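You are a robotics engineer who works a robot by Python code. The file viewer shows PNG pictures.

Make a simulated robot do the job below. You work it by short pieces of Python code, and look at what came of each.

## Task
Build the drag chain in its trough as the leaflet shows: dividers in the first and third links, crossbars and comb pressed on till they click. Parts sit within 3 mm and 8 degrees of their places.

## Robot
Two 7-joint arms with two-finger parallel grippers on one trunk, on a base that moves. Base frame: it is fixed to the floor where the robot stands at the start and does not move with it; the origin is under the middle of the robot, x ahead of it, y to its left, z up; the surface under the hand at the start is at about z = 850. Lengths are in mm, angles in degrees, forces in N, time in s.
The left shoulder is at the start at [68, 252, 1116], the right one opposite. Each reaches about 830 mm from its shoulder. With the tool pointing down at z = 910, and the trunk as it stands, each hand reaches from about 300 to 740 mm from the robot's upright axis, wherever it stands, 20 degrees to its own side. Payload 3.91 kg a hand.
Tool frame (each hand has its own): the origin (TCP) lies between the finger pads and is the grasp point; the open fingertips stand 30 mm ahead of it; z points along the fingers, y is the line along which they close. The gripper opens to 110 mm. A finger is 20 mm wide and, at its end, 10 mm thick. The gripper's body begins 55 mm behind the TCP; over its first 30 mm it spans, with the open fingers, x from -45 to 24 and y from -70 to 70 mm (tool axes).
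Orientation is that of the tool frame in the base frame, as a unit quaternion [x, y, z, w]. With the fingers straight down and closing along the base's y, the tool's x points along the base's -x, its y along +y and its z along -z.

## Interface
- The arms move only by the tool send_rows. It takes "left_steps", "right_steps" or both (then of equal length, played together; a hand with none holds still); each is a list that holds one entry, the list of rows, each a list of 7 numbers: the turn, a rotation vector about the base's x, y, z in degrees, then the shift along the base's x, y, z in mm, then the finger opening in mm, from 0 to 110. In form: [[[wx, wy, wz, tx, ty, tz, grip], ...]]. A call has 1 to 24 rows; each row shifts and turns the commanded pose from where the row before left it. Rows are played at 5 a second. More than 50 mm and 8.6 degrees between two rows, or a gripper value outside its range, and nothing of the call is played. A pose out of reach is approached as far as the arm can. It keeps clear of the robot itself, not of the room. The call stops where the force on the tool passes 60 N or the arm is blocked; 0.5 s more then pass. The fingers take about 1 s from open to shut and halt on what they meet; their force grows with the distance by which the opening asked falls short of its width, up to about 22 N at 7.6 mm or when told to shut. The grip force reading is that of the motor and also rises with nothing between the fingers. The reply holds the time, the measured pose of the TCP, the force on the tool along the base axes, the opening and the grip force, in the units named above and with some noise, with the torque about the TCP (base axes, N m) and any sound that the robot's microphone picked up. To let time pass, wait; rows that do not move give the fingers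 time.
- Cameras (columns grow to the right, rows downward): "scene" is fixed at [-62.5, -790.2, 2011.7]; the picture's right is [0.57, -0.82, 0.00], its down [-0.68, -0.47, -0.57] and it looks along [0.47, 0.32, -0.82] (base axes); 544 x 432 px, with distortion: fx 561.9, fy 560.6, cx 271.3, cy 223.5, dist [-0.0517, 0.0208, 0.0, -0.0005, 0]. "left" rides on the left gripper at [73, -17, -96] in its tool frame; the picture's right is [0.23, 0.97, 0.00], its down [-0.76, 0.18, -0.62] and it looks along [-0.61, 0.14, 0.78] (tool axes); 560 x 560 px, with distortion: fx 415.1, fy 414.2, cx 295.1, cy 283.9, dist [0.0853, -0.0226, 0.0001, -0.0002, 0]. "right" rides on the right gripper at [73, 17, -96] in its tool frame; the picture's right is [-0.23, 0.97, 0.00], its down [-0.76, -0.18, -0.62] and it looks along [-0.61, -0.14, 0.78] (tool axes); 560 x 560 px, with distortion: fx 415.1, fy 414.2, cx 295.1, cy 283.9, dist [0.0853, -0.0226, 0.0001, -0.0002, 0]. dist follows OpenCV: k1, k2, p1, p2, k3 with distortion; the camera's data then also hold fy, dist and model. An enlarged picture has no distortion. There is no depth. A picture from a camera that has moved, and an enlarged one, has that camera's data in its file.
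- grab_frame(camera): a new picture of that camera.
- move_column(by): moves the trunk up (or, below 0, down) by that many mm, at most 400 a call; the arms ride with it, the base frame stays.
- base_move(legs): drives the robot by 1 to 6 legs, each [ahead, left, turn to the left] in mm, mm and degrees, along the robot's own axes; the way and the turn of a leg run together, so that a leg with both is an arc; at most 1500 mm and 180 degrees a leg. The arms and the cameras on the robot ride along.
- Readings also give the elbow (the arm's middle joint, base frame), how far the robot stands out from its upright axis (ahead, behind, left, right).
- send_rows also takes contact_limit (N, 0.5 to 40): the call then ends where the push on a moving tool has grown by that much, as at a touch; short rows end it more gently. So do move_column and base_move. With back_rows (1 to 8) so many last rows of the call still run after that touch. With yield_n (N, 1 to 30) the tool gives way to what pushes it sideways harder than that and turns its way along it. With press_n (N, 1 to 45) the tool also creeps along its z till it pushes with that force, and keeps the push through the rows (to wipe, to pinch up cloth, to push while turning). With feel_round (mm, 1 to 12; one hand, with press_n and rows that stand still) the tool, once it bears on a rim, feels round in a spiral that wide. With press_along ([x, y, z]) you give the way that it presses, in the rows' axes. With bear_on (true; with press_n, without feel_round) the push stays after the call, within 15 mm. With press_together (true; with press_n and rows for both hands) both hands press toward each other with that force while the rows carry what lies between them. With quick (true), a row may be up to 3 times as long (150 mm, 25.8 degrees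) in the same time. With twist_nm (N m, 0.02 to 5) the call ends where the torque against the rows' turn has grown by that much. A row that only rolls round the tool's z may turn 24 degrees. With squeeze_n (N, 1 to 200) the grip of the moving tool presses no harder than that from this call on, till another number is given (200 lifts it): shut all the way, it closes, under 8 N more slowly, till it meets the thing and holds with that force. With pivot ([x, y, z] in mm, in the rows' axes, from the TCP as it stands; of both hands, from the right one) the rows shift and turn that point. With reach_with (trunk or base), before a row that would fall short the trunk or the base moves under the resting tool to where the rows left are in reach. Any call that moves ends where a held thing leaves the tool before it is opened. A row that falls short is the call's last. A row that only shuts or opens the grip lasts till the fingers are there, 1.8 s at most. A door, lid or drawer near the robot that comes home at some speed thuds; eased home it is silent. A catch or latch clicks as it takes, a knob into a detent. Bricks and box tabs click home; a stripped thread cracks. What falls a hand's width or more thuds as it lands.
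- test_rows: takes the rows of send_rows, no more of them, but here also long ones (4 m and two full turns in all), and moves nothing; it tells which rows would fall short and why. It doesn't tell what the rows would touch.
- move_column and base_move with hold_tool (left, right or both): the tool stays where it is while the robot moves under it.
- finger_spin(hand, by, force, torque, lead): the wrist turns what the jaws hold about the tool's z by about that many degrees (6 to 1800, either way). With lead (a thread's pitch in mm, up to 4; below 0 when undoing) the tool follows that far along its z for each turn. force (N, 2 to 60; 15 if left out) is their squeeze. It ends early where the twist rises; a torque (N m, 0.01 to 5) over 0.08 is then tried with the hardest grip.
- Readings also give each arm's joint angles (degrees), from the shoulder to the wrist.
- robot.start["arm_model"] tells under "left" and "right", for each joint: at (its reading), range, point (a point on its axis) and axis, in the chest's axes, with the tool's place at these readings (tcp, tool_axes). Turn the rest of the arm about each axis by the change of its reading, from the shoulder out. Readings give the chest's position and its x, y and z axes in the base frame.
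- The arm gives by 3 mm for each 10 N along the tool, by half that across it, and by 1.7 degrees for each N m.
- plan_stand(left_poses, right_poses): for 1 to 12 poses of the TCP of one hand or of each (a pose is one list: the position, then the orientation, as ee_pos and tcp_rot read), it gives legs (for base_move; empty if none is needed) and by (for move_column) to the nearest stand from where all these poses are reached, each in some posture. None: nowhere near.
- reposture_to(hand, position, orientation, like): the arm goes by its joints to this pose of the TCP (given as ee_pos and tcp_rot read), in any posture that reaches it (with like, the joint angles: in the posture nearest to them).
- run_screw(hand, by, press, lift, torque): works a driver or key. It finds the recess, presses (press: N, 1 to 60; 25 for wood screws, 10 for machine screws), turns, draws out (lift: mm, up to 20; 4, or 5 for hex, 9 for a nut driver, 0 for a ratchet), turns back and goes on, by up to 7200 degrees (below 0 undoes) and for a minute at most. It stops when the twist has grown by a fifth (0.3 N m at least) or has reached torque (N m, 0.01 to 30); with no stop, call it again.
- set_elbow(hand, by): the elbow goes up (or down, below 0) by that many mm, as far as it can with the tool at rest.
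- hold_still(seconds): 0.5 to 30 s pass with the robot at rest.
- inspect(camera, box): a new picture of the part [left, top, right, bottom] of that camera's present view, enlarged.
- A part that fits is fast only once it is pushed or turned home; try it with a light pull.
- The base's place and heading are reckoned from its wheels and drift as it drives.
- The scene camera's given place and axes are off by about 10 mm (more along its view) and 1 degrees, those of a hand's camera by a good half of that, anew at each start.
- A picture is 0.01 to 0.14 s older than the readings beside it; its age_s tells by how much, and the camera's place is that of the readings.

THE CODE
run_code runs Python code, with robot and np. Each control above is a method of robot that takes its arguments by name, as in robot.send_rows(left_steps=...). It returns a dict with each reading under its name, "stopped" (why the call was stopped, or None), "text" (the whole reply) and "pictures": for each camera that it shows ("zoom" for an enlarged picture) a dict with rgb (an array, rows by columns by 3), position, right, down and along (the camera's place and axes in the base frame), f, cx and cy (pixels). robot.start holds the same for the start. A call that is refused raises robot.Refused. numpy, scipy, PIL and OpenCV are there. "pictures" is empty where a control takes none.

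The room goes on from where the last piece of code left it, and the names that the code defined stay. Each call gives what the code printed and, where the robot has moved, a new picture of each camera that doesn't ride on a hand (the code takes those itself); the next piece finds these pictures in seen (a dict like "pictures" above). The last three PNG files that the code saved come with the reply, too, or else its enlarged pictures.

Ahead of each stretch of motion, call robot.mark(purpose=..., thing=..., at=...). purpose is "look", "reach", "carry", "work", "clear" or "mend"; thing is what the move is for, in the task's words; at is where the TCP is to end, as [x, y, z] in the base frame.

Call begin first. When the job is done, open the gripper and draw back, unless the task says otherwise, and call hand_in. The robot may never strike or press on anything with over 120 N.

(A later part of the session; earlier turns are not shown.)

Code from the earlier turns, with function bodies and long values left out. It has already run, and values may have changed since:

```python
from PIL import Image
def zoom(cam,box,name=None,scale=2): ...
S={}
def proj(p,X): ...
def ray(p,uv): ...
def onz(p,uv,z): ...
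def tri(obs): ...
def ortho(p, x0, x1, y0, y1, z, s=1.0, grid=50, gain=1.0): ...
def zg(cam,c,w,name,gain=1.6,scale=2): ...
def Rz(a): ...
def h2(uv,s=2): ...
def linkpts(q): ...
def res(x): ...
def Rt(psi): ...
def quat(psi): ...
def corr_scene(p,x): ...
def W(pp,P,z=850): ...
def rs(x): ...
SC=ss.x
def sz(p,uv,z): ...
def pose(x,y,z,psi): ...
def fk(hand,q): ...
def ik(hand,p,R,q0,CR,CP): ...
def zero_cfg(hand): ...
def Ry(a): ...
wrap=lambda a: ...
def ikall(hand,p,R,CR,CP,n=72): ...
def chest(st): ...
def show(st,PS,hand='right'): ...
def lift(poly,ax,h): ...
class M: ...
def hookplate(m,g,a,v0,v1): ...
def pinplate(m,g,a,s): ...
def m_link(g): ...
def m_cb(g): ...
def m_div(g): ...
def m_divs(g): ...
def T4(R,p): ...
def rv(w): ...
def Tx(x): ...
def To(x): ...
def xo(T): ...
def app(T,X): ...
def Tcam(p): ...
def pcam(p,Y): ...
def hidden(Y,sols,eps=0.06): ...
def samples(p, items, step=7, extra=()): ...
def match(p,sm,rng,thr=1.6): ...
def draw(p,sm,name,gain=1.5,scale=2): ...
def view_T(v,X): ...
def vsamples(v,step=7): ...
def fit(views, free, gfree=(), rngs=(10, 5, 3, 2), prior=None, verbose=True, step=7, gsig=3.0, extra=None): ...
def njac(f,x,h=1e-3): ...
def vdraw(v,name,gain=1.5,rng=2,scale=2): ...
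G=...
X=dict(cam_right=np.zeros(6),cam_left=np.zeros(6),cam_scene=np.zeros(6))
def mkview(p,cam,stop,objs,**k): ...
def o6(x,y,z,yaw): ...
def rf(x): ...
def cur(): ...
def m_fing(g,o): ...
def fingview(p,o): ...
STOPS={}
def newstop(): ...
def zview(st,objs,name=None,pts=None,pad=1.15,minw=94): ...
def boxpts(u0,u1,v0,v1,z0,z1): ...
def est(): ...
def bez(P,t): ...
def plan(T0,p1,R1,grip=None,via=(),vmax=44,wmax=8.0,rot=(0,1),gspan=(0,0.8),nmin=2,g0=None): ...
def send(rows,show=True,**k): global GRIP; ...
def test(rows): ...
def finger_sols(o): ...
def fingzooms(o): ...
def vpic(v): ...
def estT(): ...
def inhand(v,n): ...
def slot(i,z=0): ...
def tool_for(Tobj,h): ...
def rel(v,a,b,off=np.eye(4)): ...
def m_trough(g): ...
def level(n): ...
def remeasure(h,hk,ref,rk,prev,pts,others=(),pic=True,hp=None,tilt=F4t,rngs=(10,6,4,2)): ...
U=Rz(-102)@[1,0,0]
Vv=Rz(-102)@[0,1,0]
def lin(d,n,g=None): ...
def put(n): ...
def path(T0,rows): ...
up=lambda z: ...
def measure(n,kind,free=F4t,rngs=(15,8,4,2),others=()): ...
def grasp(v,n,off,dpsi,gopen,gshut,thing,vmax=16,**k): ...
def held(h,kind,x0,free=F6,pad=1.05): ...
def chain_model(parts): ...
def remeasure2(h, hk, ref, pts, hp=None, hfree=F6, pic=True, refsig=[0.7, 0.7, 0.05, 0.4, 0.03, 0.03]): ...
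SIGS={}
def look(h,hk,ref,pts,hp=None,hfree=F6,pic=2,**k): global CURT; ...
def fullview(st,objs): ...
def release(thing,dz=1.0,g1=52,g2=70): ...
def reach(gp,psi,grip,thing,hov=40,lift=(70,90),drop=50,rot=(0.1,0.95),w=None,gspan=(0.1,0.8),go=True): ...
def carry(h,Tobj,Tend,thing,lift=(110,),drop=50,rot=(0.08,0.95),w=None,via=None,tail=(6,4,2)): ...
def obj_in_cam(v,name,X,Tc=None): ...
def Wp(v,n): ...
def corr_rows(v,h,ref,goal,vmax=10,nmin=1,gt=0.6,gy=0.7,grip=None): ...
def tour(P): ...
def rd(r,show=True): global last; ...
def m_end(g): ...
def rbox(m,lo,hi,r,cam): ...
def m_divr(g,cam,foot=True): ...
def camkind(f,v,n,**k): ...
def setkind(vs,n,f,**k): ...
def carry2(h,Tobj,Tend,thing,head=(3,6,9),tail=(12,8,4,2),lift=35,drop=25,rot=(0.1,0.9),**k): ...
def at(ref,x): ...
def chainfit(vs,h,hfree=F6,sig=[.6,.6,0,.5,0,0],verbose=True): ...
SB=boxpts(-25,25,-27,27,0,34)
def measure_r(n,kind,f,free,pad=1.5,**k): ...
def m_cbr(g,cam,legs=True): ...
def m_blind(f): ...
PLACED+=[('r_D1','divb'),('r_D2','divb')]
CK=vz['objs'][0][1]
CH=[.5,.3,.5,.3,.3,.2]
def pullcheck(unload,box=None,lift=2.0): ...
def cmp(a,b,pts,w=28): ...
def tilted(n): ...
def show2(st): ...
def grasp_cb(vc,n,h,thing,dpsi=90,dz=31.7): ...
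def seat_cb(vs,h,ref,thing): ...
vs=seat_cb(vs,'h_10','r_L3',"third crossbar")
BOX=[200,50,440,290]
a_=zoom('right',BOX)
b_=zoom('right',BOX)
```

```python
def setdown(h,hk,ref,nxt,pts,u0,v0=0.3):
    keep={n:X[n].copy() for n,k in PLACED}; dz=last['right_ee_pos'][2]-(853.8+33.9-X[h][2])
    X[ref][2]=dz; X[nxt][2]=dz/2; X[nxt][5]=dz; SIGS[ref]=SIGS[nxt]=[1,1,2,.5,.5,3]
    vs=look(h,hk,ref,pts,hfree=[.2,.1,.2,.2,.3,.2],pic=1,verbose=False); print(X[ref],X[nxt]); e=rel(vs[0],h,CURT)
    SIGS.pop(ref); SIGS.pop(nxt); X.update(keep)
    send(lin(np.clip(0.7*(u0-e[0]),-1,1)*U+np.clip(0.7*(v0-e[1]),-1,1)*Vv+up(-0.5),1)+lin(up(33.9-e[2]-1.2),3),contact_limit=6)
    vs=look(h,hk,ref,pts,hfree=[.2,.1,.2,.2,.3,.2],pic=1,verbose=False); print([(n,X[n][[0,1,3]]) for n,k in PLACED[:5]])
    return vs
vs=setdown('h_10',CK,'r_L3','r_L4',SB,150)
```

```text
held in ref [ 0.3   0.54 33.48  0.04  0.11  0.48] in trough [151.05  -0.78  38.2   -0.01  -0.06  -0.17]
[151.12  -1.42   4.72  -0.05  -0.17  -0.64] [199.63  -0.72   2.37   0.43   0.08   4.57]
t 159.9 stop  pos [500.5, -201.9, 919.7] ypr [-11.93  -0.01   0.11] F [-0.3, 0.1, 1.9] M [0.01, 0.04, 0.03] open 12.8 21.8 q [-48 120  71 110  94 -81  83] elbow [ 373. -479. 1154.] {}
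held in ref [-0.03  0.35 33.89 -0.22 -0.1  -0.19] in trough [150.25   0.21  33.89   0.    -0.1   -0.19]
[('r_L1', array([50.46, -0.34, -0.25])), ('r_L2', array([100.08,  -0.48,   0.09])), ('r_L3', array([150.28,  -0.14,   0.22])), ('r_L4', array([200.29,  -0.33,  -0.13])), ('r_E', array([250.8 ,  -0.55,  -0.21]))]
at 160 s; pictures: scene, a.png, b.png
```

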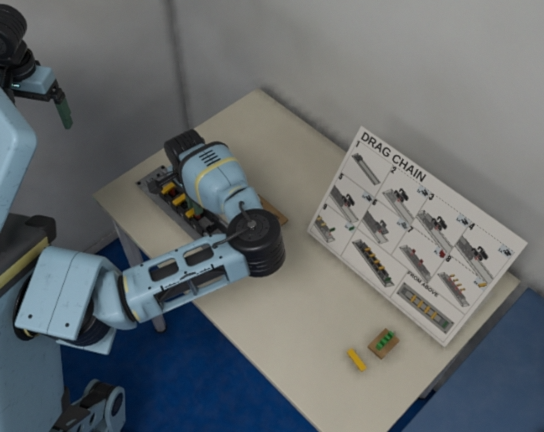

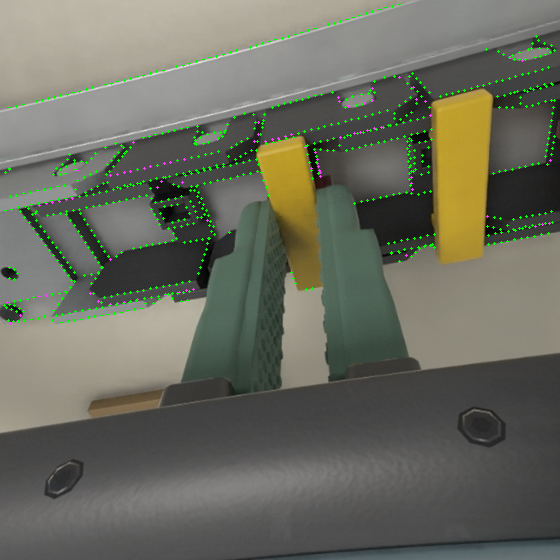

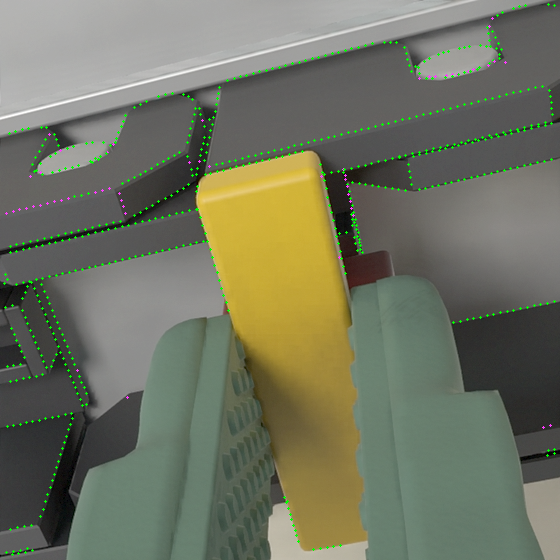

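```python
X['r_X3']=rel(vs[0],'h_10',CURT); PLACED.append(('r_X3','cbb')); SIGS['r_X3']=[0]*6
ks=[k for k in X if k.startswith('Ts') and int(k[2:])>=73]; X['T']=np.r_[np.mean([X[k][:4] for k in ks],0),0,0]; print(X['T'])
print('stand',sz(S['end'],[(668,490),(842,314),(981,433),(805,613)],862))
release("third crossbar",0.8,13,28)
X['cb3']=o6(401.5,-714,856.5,-23)
reach(app(To(X['cb3']),[0,0,31.7]),67,34,"fourth crossbar",hov=30,lift=(50,60),drop=40,rot=(0.06,0.95))
```

```text
[ 532.24  -56.15  853.82 -101.83    0.      0.  ]
stand [[ 441.8  -715.98  862.  ]
 [ 500.65 -728.51  862.  ]
 [ 492.69 -767.21  862.  ]
 [ 433.66 -754.15  862.  ]]
t 160.5 stop  pos [500.8, -202.7, 918.6] ypr [-11.93   0.1    0.13] F [-1.0, 1.0, 0.3] M [0.0, 0.03, 0.01] open 28.4 0.1 q [-48 120  71 110  94 -81  83] elbow [ 373. -479. 1154.] {}
[[501, -204, 935, -12, 28], [496, -227, 954, -10, 28], [488, -267, 961, -3, 29], [480, -308, 963, 4, 29], [473, -348, 964, 10, 30], [465, -389, 963, 17, 30], [457, -430, 962, 24, 31], [449, -470, 959, 30, 32], [441, -511, 957, 37, 32], [433, -552, 953, 44, 33], [425, -592, 949, 50, 34], [417, -632, 944, 57, 34], [410, -672, 937, 64, 34], [404, -703, 928, 67, 34], [402, -714, 918, 67, 34]]
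16 every row is in reach
t 164.0 stop  pos [400.4, -713.3, 919.7] ypr [67.41  0.06 -0.32] F [1.1, -0.5, -0.2] M [0.0, -0.01, 0.0] open 34.0 0.0 q [-40  64  81  84  80 -99 -78] elbow [ 109. -626. 1071.] {}
goal [ 401.5 -714.   918.2] 67 est [ 401.65 -712.45  920.92   67.26   -0.1    -0.3 ]
at 164 s; pictures: scene
```

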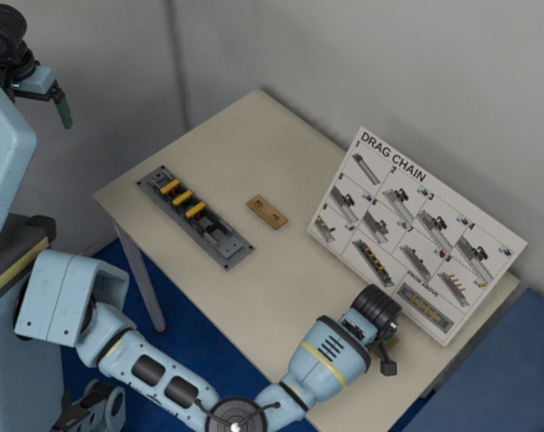

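```python
vc=measure_r('cb3','cb',m_cbr,[5,5,1,2,.2,.2],pad=1.15)
X['K']=o6(467,-743,862,-102)
vK0=zview(vc[0]['stop'],[('K','cb')],pts=boxpts(-8,8,-26,26,0,24),pad=1.2); Image.fromarray(vK0['p']['rgb']).resize((1120,1120),Image.LANCZOS).save('c.png')
```

```text
views [(149, 0.07)]
cb3 [ 404.21 -711.75  857.1   -22.72    0.02   -0.  ] sd [0.07 0.1  0.25 0.09 0.19 0.19]
in hand frame [  1.29  -1.99 -63.83 -89.97  -0.28   0.09]
at 164 s; pictures: a.png, b.png, c.png
```

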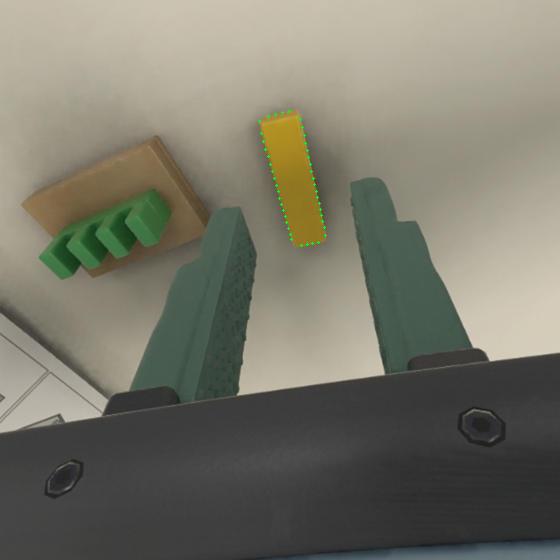

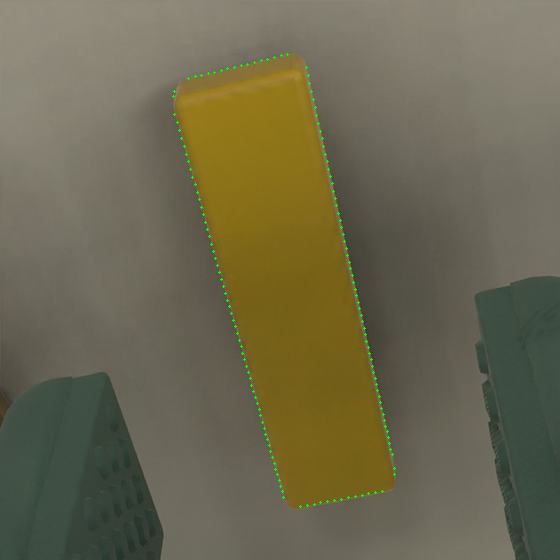

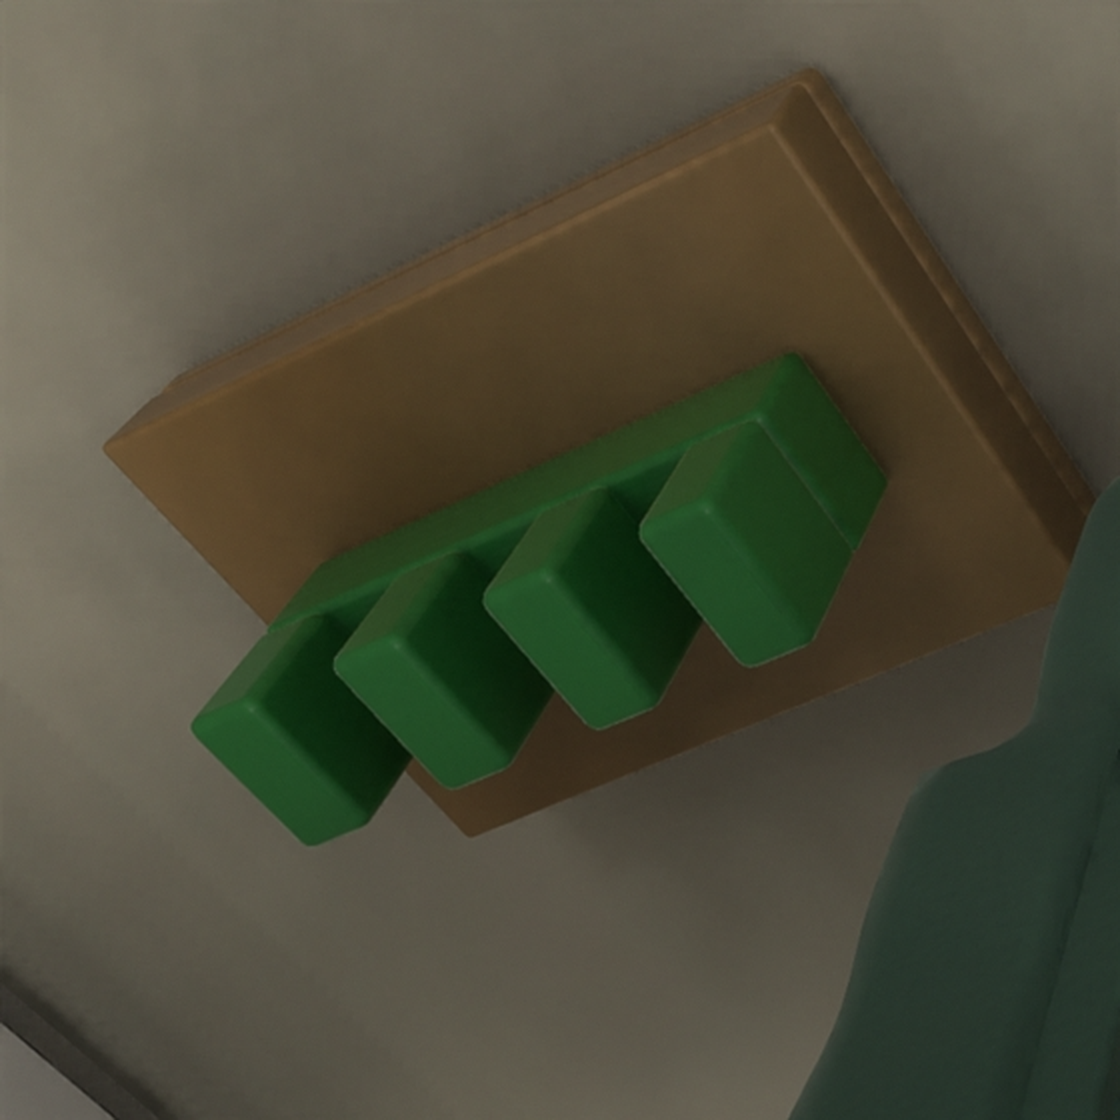

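```python
vz=grasp_cb(vc,'cb3','h_11',"fourth crossbar",dz=30.7)
st='s%d'%len(STOPS); vK1=zview(st,[('K','cb')],pts=boxpts(-8,8,-26,26,0,24),pad=1.2)
carry2('h_11',at('r_L4',[0,0,46,0,0,0]),at('r_L4',[0,0,34,0,0,0]),"fourth crossbar",head=(),lift=110,drop=25,tail=(6,4,2),rot=(0.1,0.95))
```

```text
t 165.4 stop  pos [402.8, -712.5, 885.7] ypr [67.41  0.19 -0.13] F [0.1, -0.9, -0.2] M [0.0, -0.01, 0.03] open 25.1 0.1 q [-39  63  75  83  80 -94 -78] elbow [ 107. -626. 1062.] {}
views [(155, 0.13)]
h_11 [  0.24   0.75 -29.89 -89.88  -0.12  -0.17] sd [0.1  0.03 0.2  0.09 0.14 0.15]
t 166.2 stop  pos [402.6, -712.5, 885.7] ypr [67.41  0.19 -0.13] F [0.1, 0.0, -0.1] M [0.01, 0.0, -0.02] open 13.1 22.2 q [-39  63  75  83  80 -94 -78] elbow [ 107. -626. 1062.] {}
views [(69, 0.13)]
h_11 [  0.3   -0.07 -29.95 -89.72  -0.1   -0.17] sd [0.12 0.05 0.26 0.11 0.18 0.2 ]
[[404, -709, 902, 67, 0], [408, -688, 925, 67, 0], [415, -652, 941, 60, 0], [422, -613, 951, 53, 0], [430, -574, 958, 45, 0], [437, -534, 962, 37, 0], [445, -494, 964, 30, 0], [452, -454, 965, 22, 0], [460, -415, 965, 15, 0], [467, -375, 963, 7, 0], [475, -335, 960, 0, 0], [482, -296, 955, -8, 0], [488, -265, 949, -12, 0], [491, -252, 942, -12, 0], [491, -252, 936, -12, 0], [491, -252, 932, -12, 0], [491, -252, 930, -12, 0]]
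18 every row is in reach
t 169.9 stop  pos [491.2, -253.0, 928.7] ypr [-12.52   0.23   0.02] F [0.5, -0.3, 0.1] M [0.0, -0.01, 0.0] open 13.1 22.1 q [-44 112  70 114  94 -84  79] elbow [ 341. -522. 1150.] {}
goal [ 490.51 -252.06  929.77  -12.24    0.17   -0.1 ] est [ 491.64 -253.99  931.71  -12.55    0.06   -0.1 ]
at 170 s; pictures: scene, a.png
```

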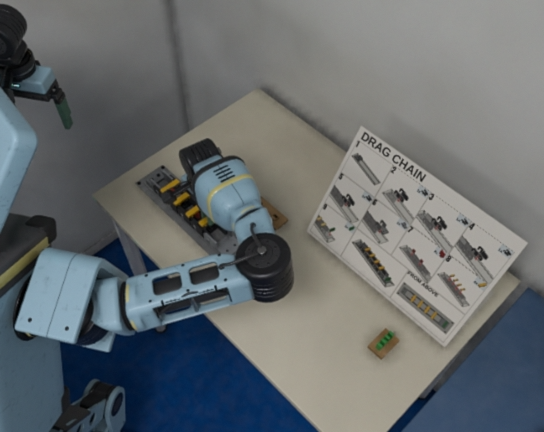

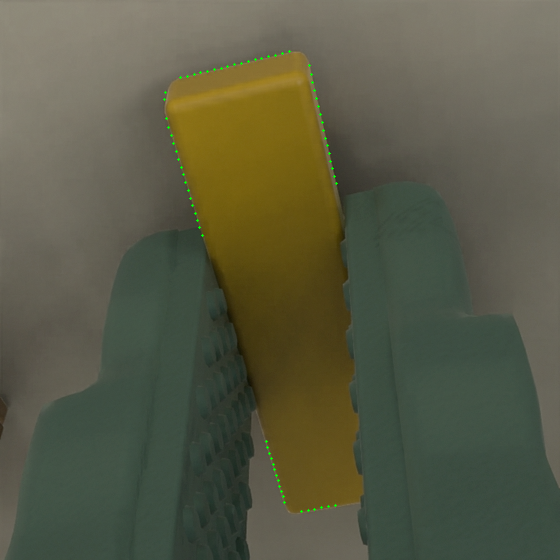

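```python
vs=look('h_11',CK,'r_L4',SB,hfree=CH,pic=1,verbose=False); print(X['h_11'])
```

```text
held in ref [ 0.56  2.1  46.93 -0.4  -0.24 -0.13] in trough [200.75   1.89  46.93  -0.59  -0.24  -0.13]
[  0.4   -0.06 -29.78 -89.81  -0.04  -0.17]
at 170 s; pictures: a.png, b.png
```

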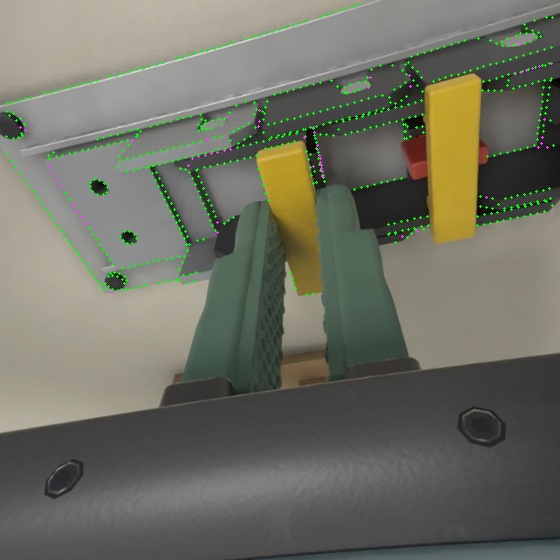

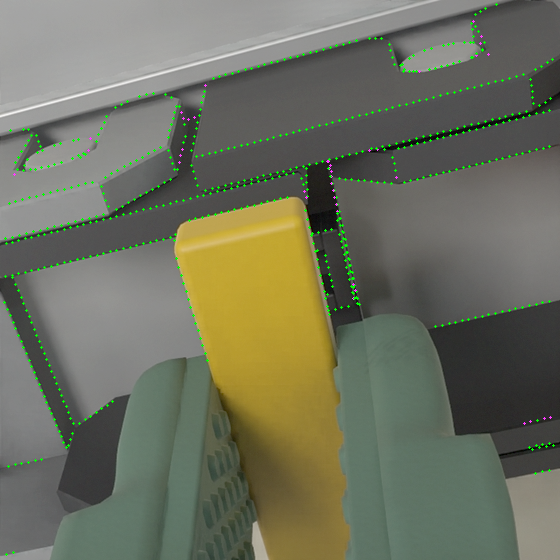

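```python
vs=seat_cb(vs,'h_11','r_L4',"fourth crossbar")
```

```text
shift [-1.56  0.75 -4.63] turn [ 0.   -0.    0.24]
t 171.3 stop  pos [489.3, -251.3, 918.1] ypr [-12.05   0.     0.  ] F [0.0, -0.3, -0.2] M [-0.01, 0.03, -0.02] open 13.1 21.3 q [-45 112  69 115  93 -82  79] elbow [ 341. -521. 1145.] {}
held in ref [ 0.24 -0.   35.08 -0.02 -0.2  -0.19] in trough [200.32  -0.61  35.08  -0.11  -0.2   -0.19]
t 172.9 stop  pos [489.0, -251.3, 916.6] ypr [-12.06   0.15  -0.33] F [0.0, -2.1, 17.2] M [-0.08, 0.05, 0.0] open 13.1 21.5 q [-45 112  69 115  93 -82  79] elbow [ 345. -520. 1148.] {'heard': 'snap'}
held in ref [-0.05  0.35 33.81 -0.08 -0.01 -0.11] in trough [199.95  -0.56  33.81  -0.11  -0.01  -0.11]
[  0.4   -0.07 -29.78 -89.83  -0.05  -0.15]
at 173 s; pictures: scene, a.png, b.png
```

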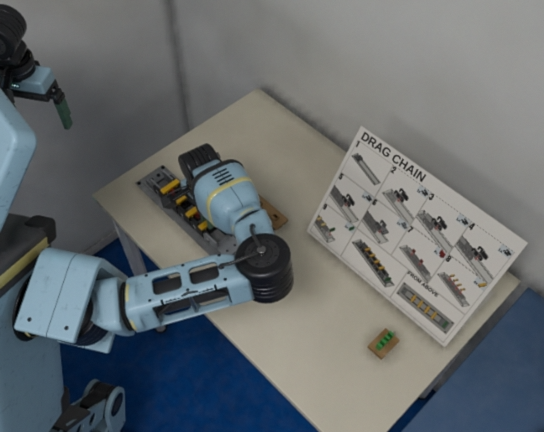

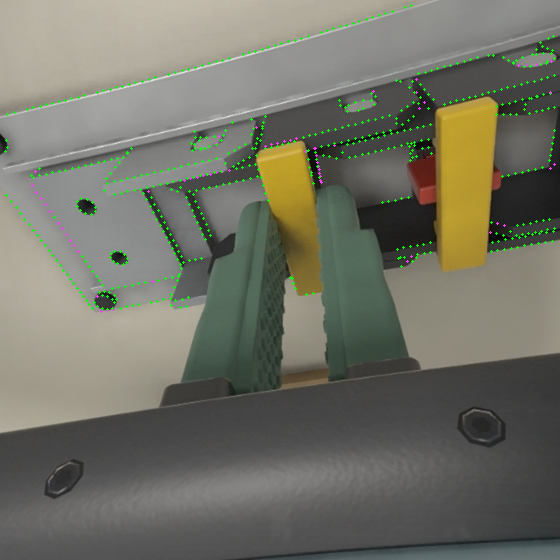

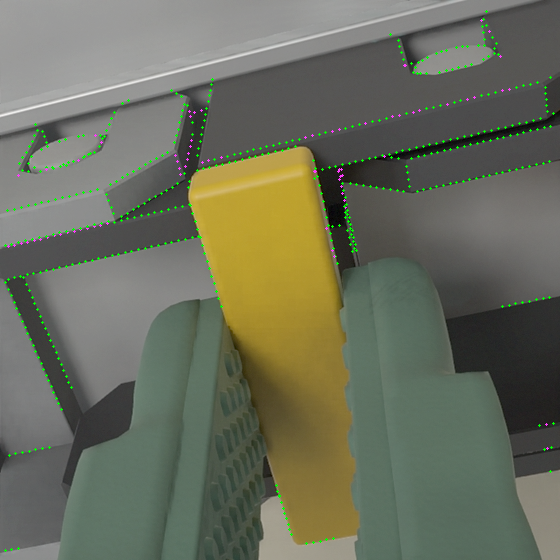

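```python
a_=zoom('right',BOX)
robot.mark(purpose="work",thing="fourth crossbar",at=(cur()[:3,3]+up(3)).tolist())
r=send(lin(0.7*Vv+up(8.0),3)+lin(up(3.3),3)+lin([0,0,0],1))
b_=zoom('right',BOX); cmp(a_,b_,{'link corner':(470,150),'bar':(150,235),'neighbour':(330,232)},18)
```

```text
t 174.4 stop  pos [489.8, -252.2, 919.7] ypr [-11.93   0.     0.  ] F [-0.6, -0.8, -0.7] M [-0.02, 0.03, 0.0] open 13.1 21.9 q [-44 112  69 115  93 -82  79] elbow [ 340. -517. 1147.] {}
link corner moved px 0 0 0.99
bar moved px 0 0 1.0
neighbour moved px 3 12 0.57
at 174 s; pictures: scene, a.png
```

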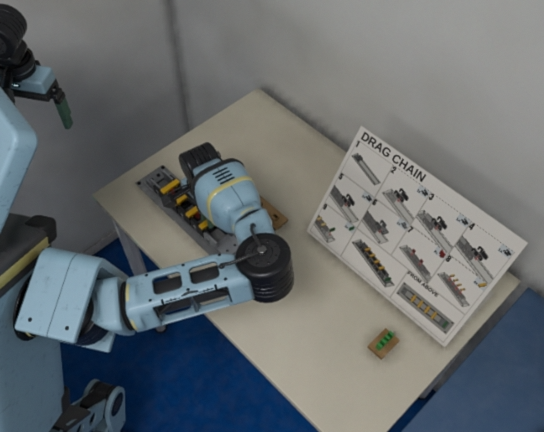

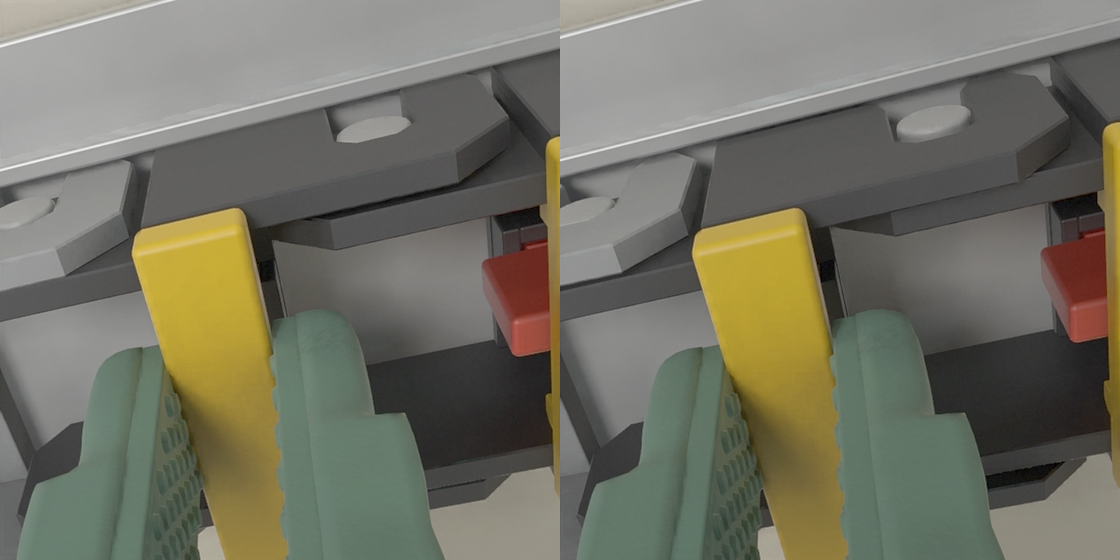

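```python
import inspect as _i
robot.mark(purpose="work",thing="fourth crossbar",at=[489.8,-252.2,916.5])
vs=setdown('h_11',CK,'r_L4','r_E',SB,200)
```

```text
held in ref [ 0.36  0.75 33.24  0.12  0.39  0.58] in trough [200.39   0.24  36.3   -0.13  -0.19  -0.23]
[200.5   -0.85   3.07  -0.25  -0.58  -0.82] [250.2   -0.4    1.2   -0.22   0.13   2.19]
t 175.5 stop  pos [490.2, -250.4, 916.6] ypr [-11.93   0.     0.  ] F [0.6, -0.3, 2.0] M [0.0, 0.0, -0.01] open 13.1 21.9 q [-45 112  68 115  93 -82  79] elbow [ 343. -522. 1148.] {}
held in ref [-0.04  0.34 33.85 -0.04 -0.16 -0.16] in trough [199.7   -0.47  33.85  -0.14  -0.16  -0.16]
[('r_L1', array([50.46, -0.34, -0.25])), ('r_L2', array([99.92, -0.41, -0.21])), ('r_L3', array([149.64,  -0.26,  -0.17])), ('r_L4', array([199.73,  -0.81,  -0.09])), ('r_E', array([250.3 ,  -0.78,   0.05]))]
at 176 s; pictures: scene, a.png, b.png
```

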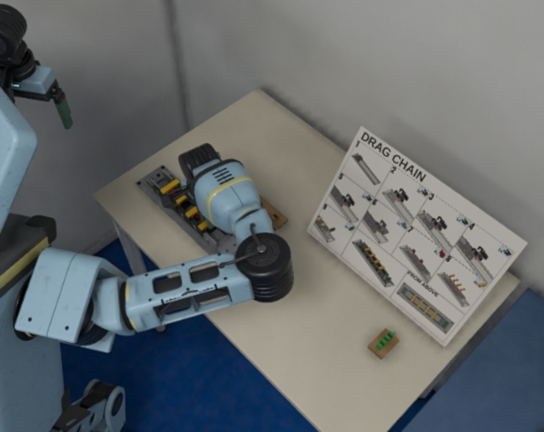

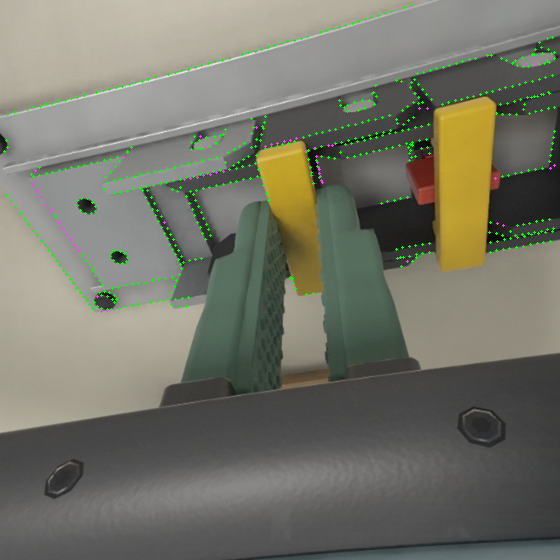

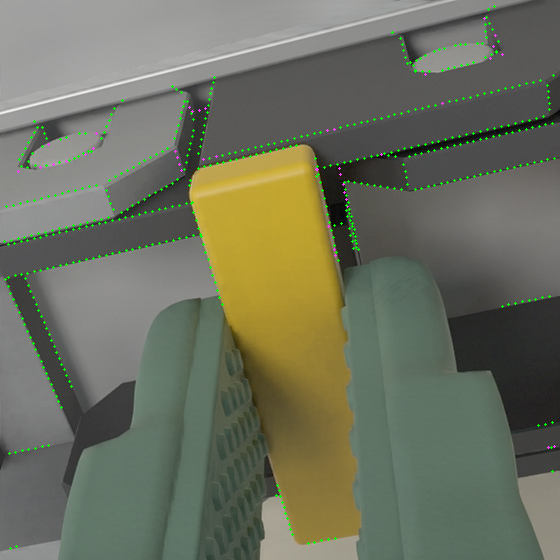

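```python
X['r_X4']=rel(vs[0],'h_11',CURT); PLACED.append(('r_X4','cbb')); SIGS['r_X4']=[0]*6
release("fourth crossbar",0.8,13,28)
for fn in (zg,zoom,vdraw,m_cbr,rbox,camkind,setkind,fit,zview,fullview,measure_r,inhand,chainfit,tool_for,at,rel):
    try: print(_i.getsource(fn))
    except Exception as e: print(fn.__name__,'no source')
print(vK0.keys(), vK1.keys())
```

```text
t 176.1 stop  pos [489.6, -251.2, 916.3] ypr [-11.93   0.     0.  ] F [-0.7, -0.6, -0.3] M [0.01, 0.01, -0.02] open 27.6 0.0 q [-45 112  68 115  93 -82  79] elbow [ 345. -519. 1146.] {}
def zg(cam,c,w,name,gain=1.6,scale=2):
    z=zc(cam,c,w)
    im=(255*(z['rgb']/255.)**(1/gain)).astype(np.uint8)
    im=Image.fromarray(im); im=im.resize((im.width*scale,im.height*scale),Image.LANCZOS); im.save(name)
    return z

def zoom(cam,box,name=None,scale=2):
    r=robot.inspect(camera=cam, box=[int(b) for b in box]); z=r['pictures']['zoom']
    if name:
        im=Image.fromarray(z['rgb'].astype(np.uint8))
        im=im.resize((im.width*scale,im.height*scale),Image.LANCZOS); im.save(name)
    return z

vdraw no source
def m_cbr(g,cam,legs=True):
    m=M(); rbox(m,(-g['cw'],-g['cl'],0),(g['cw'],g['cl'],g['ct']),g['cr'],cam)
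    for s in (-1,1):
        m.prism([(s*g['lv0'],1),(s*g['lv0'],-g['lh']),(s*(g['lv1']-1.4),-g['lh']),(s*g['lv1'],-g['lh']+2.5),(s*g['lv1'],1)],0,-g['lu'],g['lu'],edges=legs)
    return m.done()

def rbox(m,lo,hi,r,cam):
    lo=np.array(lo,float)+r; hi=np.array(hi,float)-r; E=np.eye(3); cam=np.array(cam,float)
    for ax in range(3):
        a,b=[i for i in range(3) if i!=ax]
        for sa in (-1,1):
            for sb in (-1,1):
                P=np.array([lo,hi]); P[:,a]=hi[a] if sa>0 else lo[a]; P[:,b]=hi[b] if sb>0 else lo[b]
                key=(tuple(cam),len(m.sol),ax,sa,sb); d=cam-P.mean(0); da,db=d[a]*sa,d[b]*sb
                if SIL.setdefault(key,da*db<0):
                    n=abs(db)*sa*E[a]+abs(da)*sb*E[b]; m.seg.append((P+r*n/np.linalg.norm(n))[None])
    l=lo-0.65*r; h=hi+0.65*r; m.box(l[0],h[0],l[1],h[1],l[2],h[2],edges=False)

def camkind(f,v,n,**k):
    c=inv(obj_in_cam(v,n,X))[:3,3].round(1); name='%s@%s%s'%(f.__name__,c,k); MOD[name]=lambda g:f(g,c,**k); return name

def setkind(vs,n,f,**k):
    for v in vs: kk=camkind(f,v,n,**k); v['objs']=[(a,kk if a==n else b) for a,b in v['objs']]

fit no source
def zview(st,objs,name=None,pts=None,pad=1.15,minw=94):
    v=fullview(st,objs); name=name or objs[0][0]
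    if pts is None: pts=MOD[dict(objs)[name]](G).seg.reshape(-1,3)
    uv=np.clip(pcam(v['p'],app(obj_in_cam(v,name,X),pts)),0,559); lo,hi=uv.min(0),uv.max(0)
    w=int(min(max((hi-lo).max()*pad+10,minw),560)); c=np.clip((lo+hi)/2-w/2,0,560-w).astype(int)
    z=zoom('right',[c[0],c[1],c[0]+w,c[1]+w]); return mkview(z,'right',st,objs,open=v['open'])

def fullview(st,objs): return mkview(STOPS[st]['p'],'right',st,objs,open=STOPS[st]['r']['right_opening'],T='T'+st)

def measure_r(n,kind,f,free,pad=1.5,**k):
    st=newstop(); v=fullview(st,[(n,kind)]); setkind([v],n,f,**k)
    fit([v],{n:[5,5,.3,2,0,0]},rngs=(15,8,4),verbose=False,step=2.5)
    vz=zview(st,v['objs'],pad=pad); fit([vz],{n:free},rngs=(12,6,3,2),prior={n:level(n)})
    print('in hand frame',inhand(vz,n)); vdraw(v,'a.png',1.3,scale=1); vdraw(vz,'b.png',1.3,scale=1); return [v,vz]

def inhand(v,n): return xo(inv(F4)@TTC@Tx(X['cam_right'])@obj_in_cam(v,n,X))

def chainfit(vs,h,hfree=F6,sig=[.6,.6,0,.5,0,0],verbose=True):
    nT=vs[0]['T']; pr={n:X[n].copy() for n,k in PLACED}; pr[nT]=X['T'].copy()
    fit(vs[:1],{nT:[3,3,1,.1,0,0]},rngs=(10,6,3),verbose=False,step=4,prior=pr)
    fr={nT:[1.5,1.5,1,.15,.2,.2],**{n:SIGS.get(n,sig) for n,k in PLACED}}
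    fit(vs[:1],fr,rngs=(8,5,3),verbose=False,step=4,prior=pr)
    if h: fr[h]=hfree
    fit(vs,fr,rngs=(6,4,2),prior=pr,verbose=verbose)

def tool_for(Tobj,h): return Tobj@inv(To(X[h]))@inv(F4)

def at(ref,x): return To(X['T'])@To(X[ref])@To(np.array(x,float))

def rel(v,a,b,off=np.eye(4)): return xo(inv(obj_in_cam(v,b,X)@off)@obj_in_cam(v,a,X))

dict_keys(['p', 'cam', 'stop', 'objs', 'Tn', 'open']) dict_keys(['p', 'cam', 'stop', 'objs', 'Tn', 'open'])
at 176 s; pictures: scene
```

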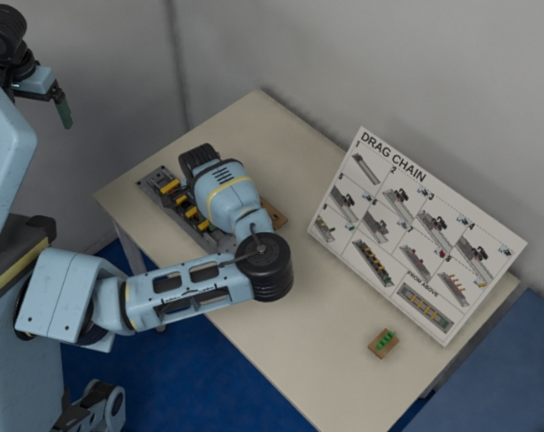

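```python
z1=zg('scene',(383,343),50,'a.png',1.3)
z2=zg('scene',(325,228),50,'b.png',1.3)
a=Image.fromarray(vK0['p']['rgb'].astype(np.uint8)); b=Image.fromarray(vK1['p']['rgb'].astype(np.uint8))
im=Image.new('RGB',(a.width+b.width,max(a.height,b.height))); im.paste(a,(0,0)); im.paste(b,(a.width,0)); im.save('c.png')
for v in (vK0,vK1): print(v['p']['position'],v['p']['along'],v['p']['f'],v['objs'],v['stop'])
print(X['K'])
print({k:round(float(v),2) for k,v in G.items()})
```

```text
[ 357.4 -773.6 1016.5] [ 0.37  0.51 -0.78] 1134.7 [('K', 'cb')] s78
[ 360.  -773.7  982.2] [ 0.36  0.51 -0.78] 1073.1 [('K', 'cb')] s80
[ 467. -743.  862. -102.    0.    0.]
{'L': 41.0, 'a': 6.07, 'w0': 18.0, 'w1': 22.0, 'w2': 22.5, 'w3': 26.5, 'w4': 26.17, 'H': 33.87, 'c': 7.62, 'p': 25.0, 'pr': 5.1, 'sw': 5.6, 'st': 22.63, 'sc': 2.99, 'sb': 3.14, 'hc': 3.27, 'hz': 0.1, 'fb': 8.09, 'fh': 3.79, 'su': 8.02, 'sv': 5.94, 'sh': 11.82, 'hu': 5.38, 'hv': 3.45, 'tu0': -49.93, 'tu1': 314.8, 'tw': 45.88, 'tt': 0.1, 'ru0': -34.94, 'ru1': 305.05, 'rv0': 27.95, 'rv1': 30.52, 'rh': 4.47, 'ba': -5.92, 'so': 9.84, 'sy': 39.05, 'sr': 4.69, 'sz': 2.66, 'bsu': -21.03, 'bsv': 11.01, 'bh': 8.02, 'bu0': -32.59, 'bu1': -6.63, 'cw': 7.08, 'cl': 26.33, 'ct': 6.65, 'lu': 6.05, 'lv0': 13.61, 'lv1': 17.81, 'lh': 6.99, 'dl': 12.0, 'dt': 3.0, 'dh': 21.0, 'dfl': 5.06, 'dft': 3.0, 'dfh': 7.55, 'fy': 0.71, 'fw': 9.68, 'ea': 6.0, 'ehu': 29.0, 'ehv': 12.0, 'ehr': 3.36, 'eh': 12.0, 'ef': -7.0, 'efh': 7.8, 'eu0': 6.0, 'eu1': 43.0, 'ew': 26.5, 'dr': 0.9, 'dfr': 0.05, 'cr': 0.9}
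at 176 s; pictures: a.png, b.png, c.png
```

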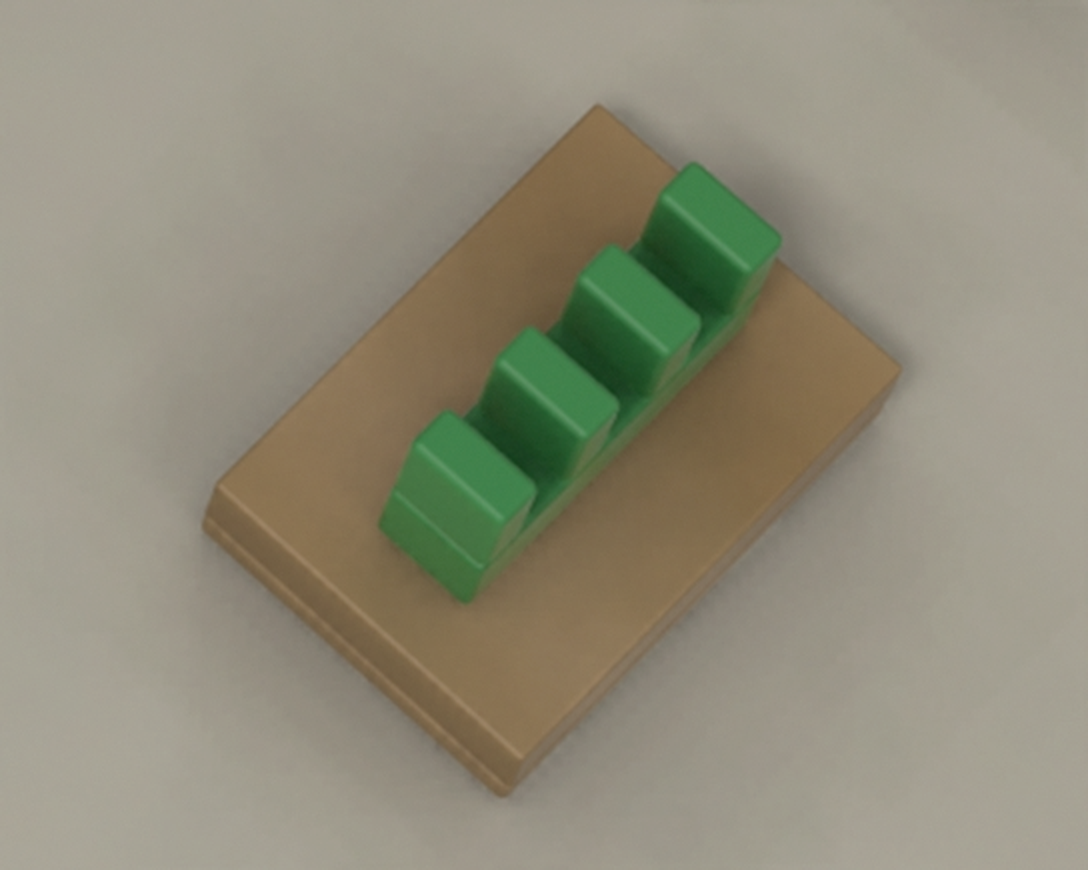

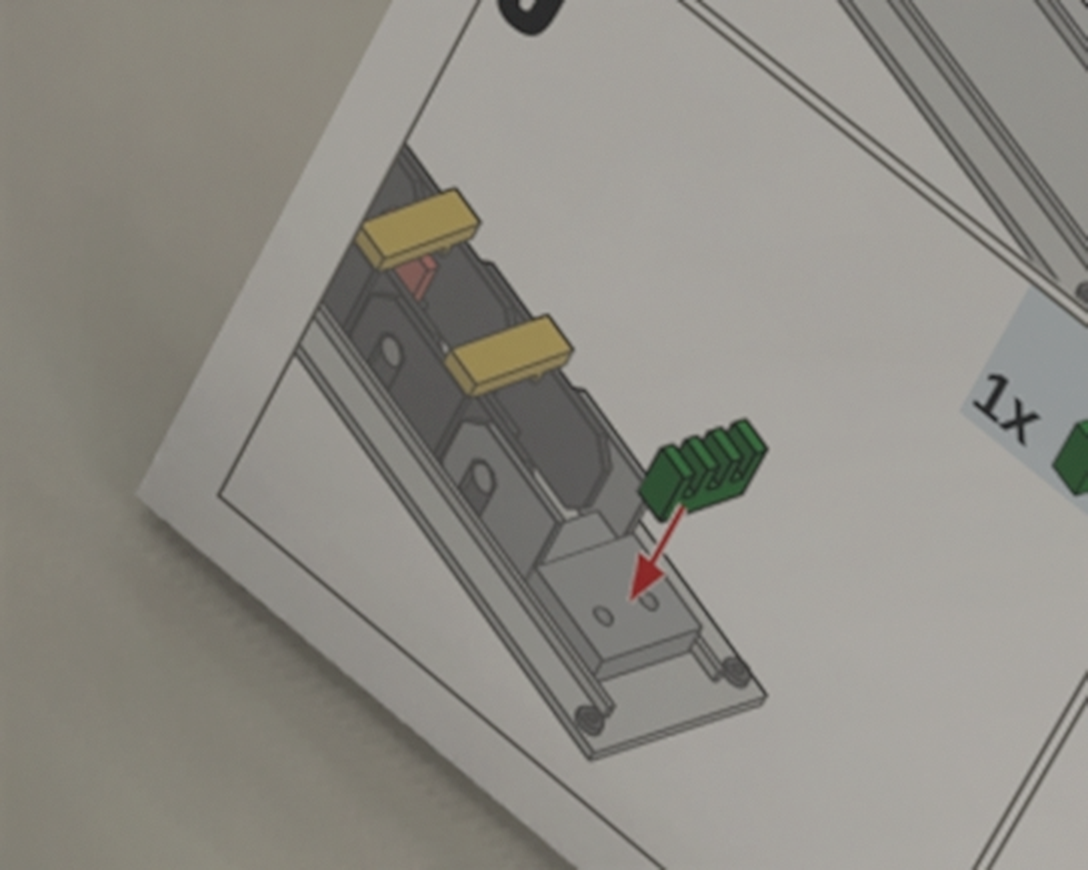

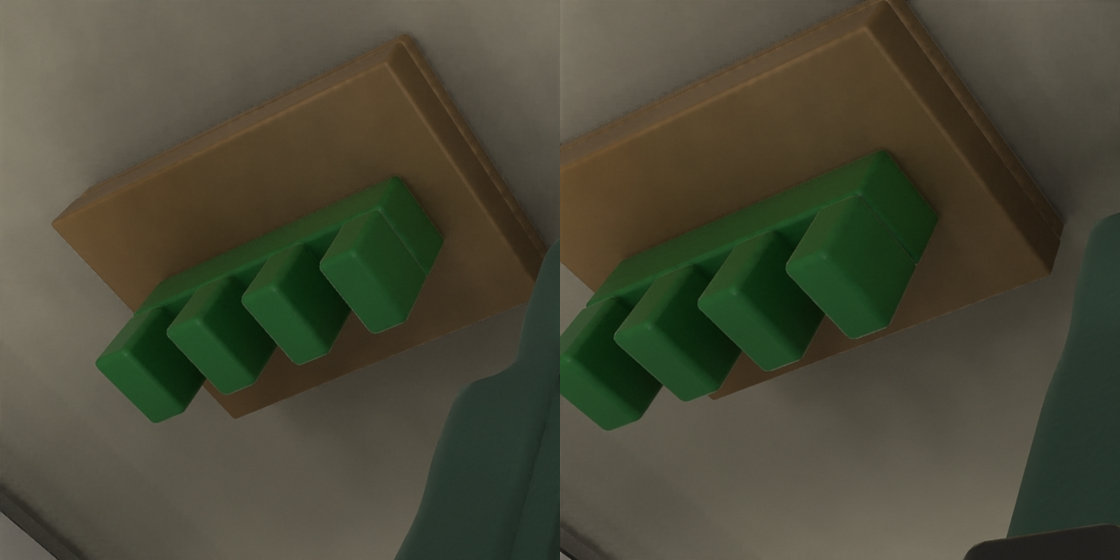

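```python
def m_comb(g,cam,pegs=False):
    m=M(); rbox(m,(-g['kw'],-g['kl'],0),(g['kw'],g['kl'],g['kb']),g['kr'],cam)
    for f in (-1,-1/3,1/3,1):
        c=f*(g['kl']-g['kt']); rbox(m,(-g['kw'],c-g['kt'],g['kb']),(g['kw'],c+g['kt'],g['kh']),g['kr'],cam)
    if pegs:
        for s in (-1,1): m.cyl((0,s*g['kpv']),g['kpr'],2,-g['kph'],0.5)
    return m.done()
ps=corr_scene(z1,SC); p0=vpic(vK0); p1=vpic(vK1)
# tooth top centres: scene zoom (2x), vK0, vK1
tops=[((474,468),(364,294),(833-560,292)),((557,383),(286,323),(742-560,324)),((639,300),(213,354),(661-560,356)),((721,219),(140,385),None)]
PP=[]
for a,b,c in tops:
    o=[(ps,h2(a)),(p0,b)]+([(p1,c)] if c else [])
    P,r=tri(o); PP.append(P); print(P,r)
PP=np.array(PP); print(PP.mean(0),np.linalg.norm(PP[-1]-PP[0]),np.degrees(np.arctan2(*(PP[-1]-PP[0])[[1,0]])))
for a,b in (((220,484),(530,300)),((522,757),(387,64)),((901,370),(53,223)),((598,104),(236,418))):
    print(tri([(ps,h2(a)),(p0,b)]), onz(ps,h2(a),862))
```

```text
[ 448.95 -738.61  886.38] [1.79, 1.55, 1.25]
[ 461.2  -741.44  886.2 ] [1.69, 1.25, 1.33]
[ 473.33 -743.97  886.11] [1.4, 1.17, 1.26]
[ 482.94 -746.53  890.34] [0.76, 0.76]
[ 466.6  -742.64  887.26] 35.122047299603025 -13.116245027541673
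(array([ 443.53, -717.16,  865.71]), [2.48, 2.48]) [ 442.69 -715.96  862.  ]
(array([ 425.94, -756.01,  883.5 ]), [1.29, 1.29]) [ 434.34 -754.4   862.  ]
(array([ 487.45, -767.52,  871.77]), [0.09, 0.09]) [ 492.2  -767.24  862.  ]
(array([ 497.99, -729.55,  868.44]), [0.82, 0.82]) [ 500.75 -728.48  862.  ]
at 176 s; pictures: none, as the robot has not moved
```

```python
G.update(kw=6.,kl=23.,kb=8.,kt=3.5,kh=22.,kr=0.9,kpv=12.,kpr=3.,kph=8.)
print([onz(p0,b,884).round(1) for a,b,c in tops]); print([onz(p1,c,884).round(1) for a,b,c in tops if c])
X['K']=o6(468.5,-742.5,862,-102)
for v in (vK0,vK1): v['objs']=[('K','cb')]
setkind([vK0,vK1],'K',m_comb)
fit([vK0,vK1],{'K':[5,5,.5,3,0,0]},rngs=(20,12,6),step=2)
fit([vK0,vK1],{'K':[5,5,.5,3,0,0]},gfree=('kw','kl','kb','kt','kh'),rngs=(10,6,3,2),step=2)
print(X['K'],{k:round(float(G[k]),2) for k in G if k[0]=='k'})
vdraw(vK0,'a.png',1.5,scale=1); vdraw(vK1,'b.png',1.5,scale=1)
```

```text
[array([ 452.6, -737.8,  884. ]), array([ 464.6, -740.8,  884. ]), array([ 476.8, -743.4,  884. ]), array([ 489.6, -746.1,  884. ])]
[array([ 450.8, -739.1,  884. ]), array([ 463.1, -742.2,  884. ]), array([ 475.1, -744.7,  884. ])]
views [(664, 1.31), (753, 1.67)]
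K [ 474.43 -741.11  858.16 -102.23    0.      0.  ] sd [0.09 0.03 0.1  0.05]
views [(681, 0.77), (691, 0.31)]
K [ 477.29 -740.38  857.68 -101.9     0.      0.  ] sd [0.16 0.04 0.48 0.06]
{'kw': (6.35, 0.02), 'kl': (23.46, 0.05), 'kb': (7.55, 0.53), 'kt': (3.21, 0.03), 'kh': (19.9, 0.5)}
[ 477.29 -740.38  857.68 -101.9     0.      0.  ] {'kw': 6.35, 'kl': 23.46, 'kb': 7.55, 'kt': 3.21, 'kh': 19.9, 'kr': 0.9, 'kpv': 12.0, 'kpr': 3.0, 'kph': 8.0}
at 176 s; pictures: a.png, b.png
```

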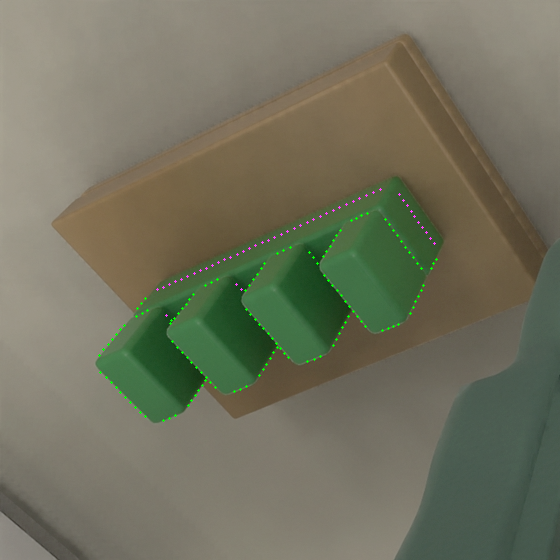

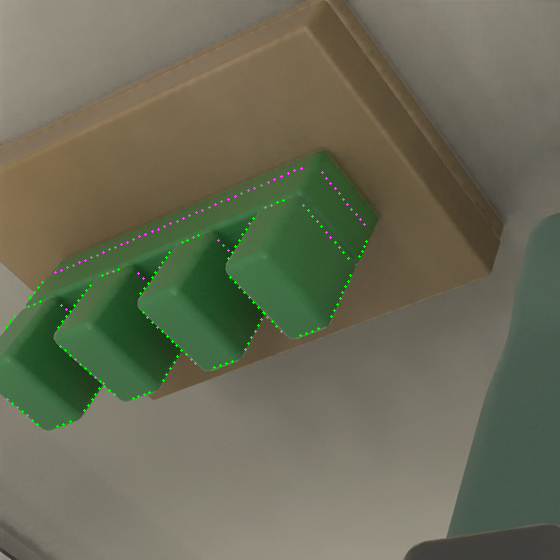

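```python
print([k for k in X if 'scene' in k or k.startswith('cam')])
G.update(kw=6.,kl=22.,kb=8.,kt=3.,kh=22.,kr=0.9)
X['sc_k']=np.zeros(6)
vKs=mkview(z1,'scene','sc_k',[('Ka','cb')])
def init(p,uvs,n):
    P=np.array([onz(p,b,884) for b in uvs]); c=(P[1]+P[2])/2; X[n]=o6(c[0],c[1],862,-102)
init(vpic(vKs),[h2(a) for a,b,c in tops],'Ka'); init(p0,[b for a,b,c in tops],'Kb'); init(p1,[c for a,b,c in tops if c],'Kc')
for v,n in ((vKs,'Ka'),(vK0,'Kb'),(vK1,'Kc')):
    v['objs']=[(n,'cb')]; setkind([v],n,m_comb)
fr={'Ka':[5,5,.01,3,0,0],'Kb':[5,5,5,3,0,0],'Kc':[5,5,5,3,0,0]}
fit([vKs,vK0,vK1],fr,rngs=(10,6),step=2)
fit([vKs,vK0,vK1],fr,gfree=('kw','kl','kb','kt','kh'),rngs=(8,6,3,2),step=2)
vdraw(vK0,'a.png',1.5,scale=1); vdraw(vK1,'b.png',1.5,scale=1); vdraw(vKs,'c.png',1.3,scale=2)
```

```text
['cam_right', 'cam_left', 'cam_scene']
views [(529, 0.37), (703, 0.31), (746, 0.23)]
Ka [ 467.57 -741.37  862.   -102.34    0.      0.  ] sd [0.04 0.03 0.01 0.12]
Kb [ 471.   -742.05  862.87 -101.97    0.      0.  ] sd [0.13 0.04 0.15 0.07]
Kc [ 470.22 -742.16  861.81 -101.88    0.      0.  ] sd [0.11 0.03 0.1  0.06]
views [(455, 0.24), (599, 0.17), (657, 0.17)]
Ka [ 467.59 -741.37  862.   -102.33    0.      0.  ] sd [0.06 0.04 0.01 0.14]
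Kb [ 471.12 -742.04  862.66 -101.88    0.      0.  ] sd [0.25 0.06 0.33 0.07]
Kc [ 470.3  -742.15  861.69 -101.82    0.      0.  ] sd [0.24 0.06 0.26 0.06]
{'kw': (5.97, 0.02), 'kl': (22.08, 0.05), 'kb': (5.83, 0.22), 'kt': (3.02, 0.03), 'kh': (22.04, 0.11)}
at 176 s; pictures: a.png, b.png, c.png
```

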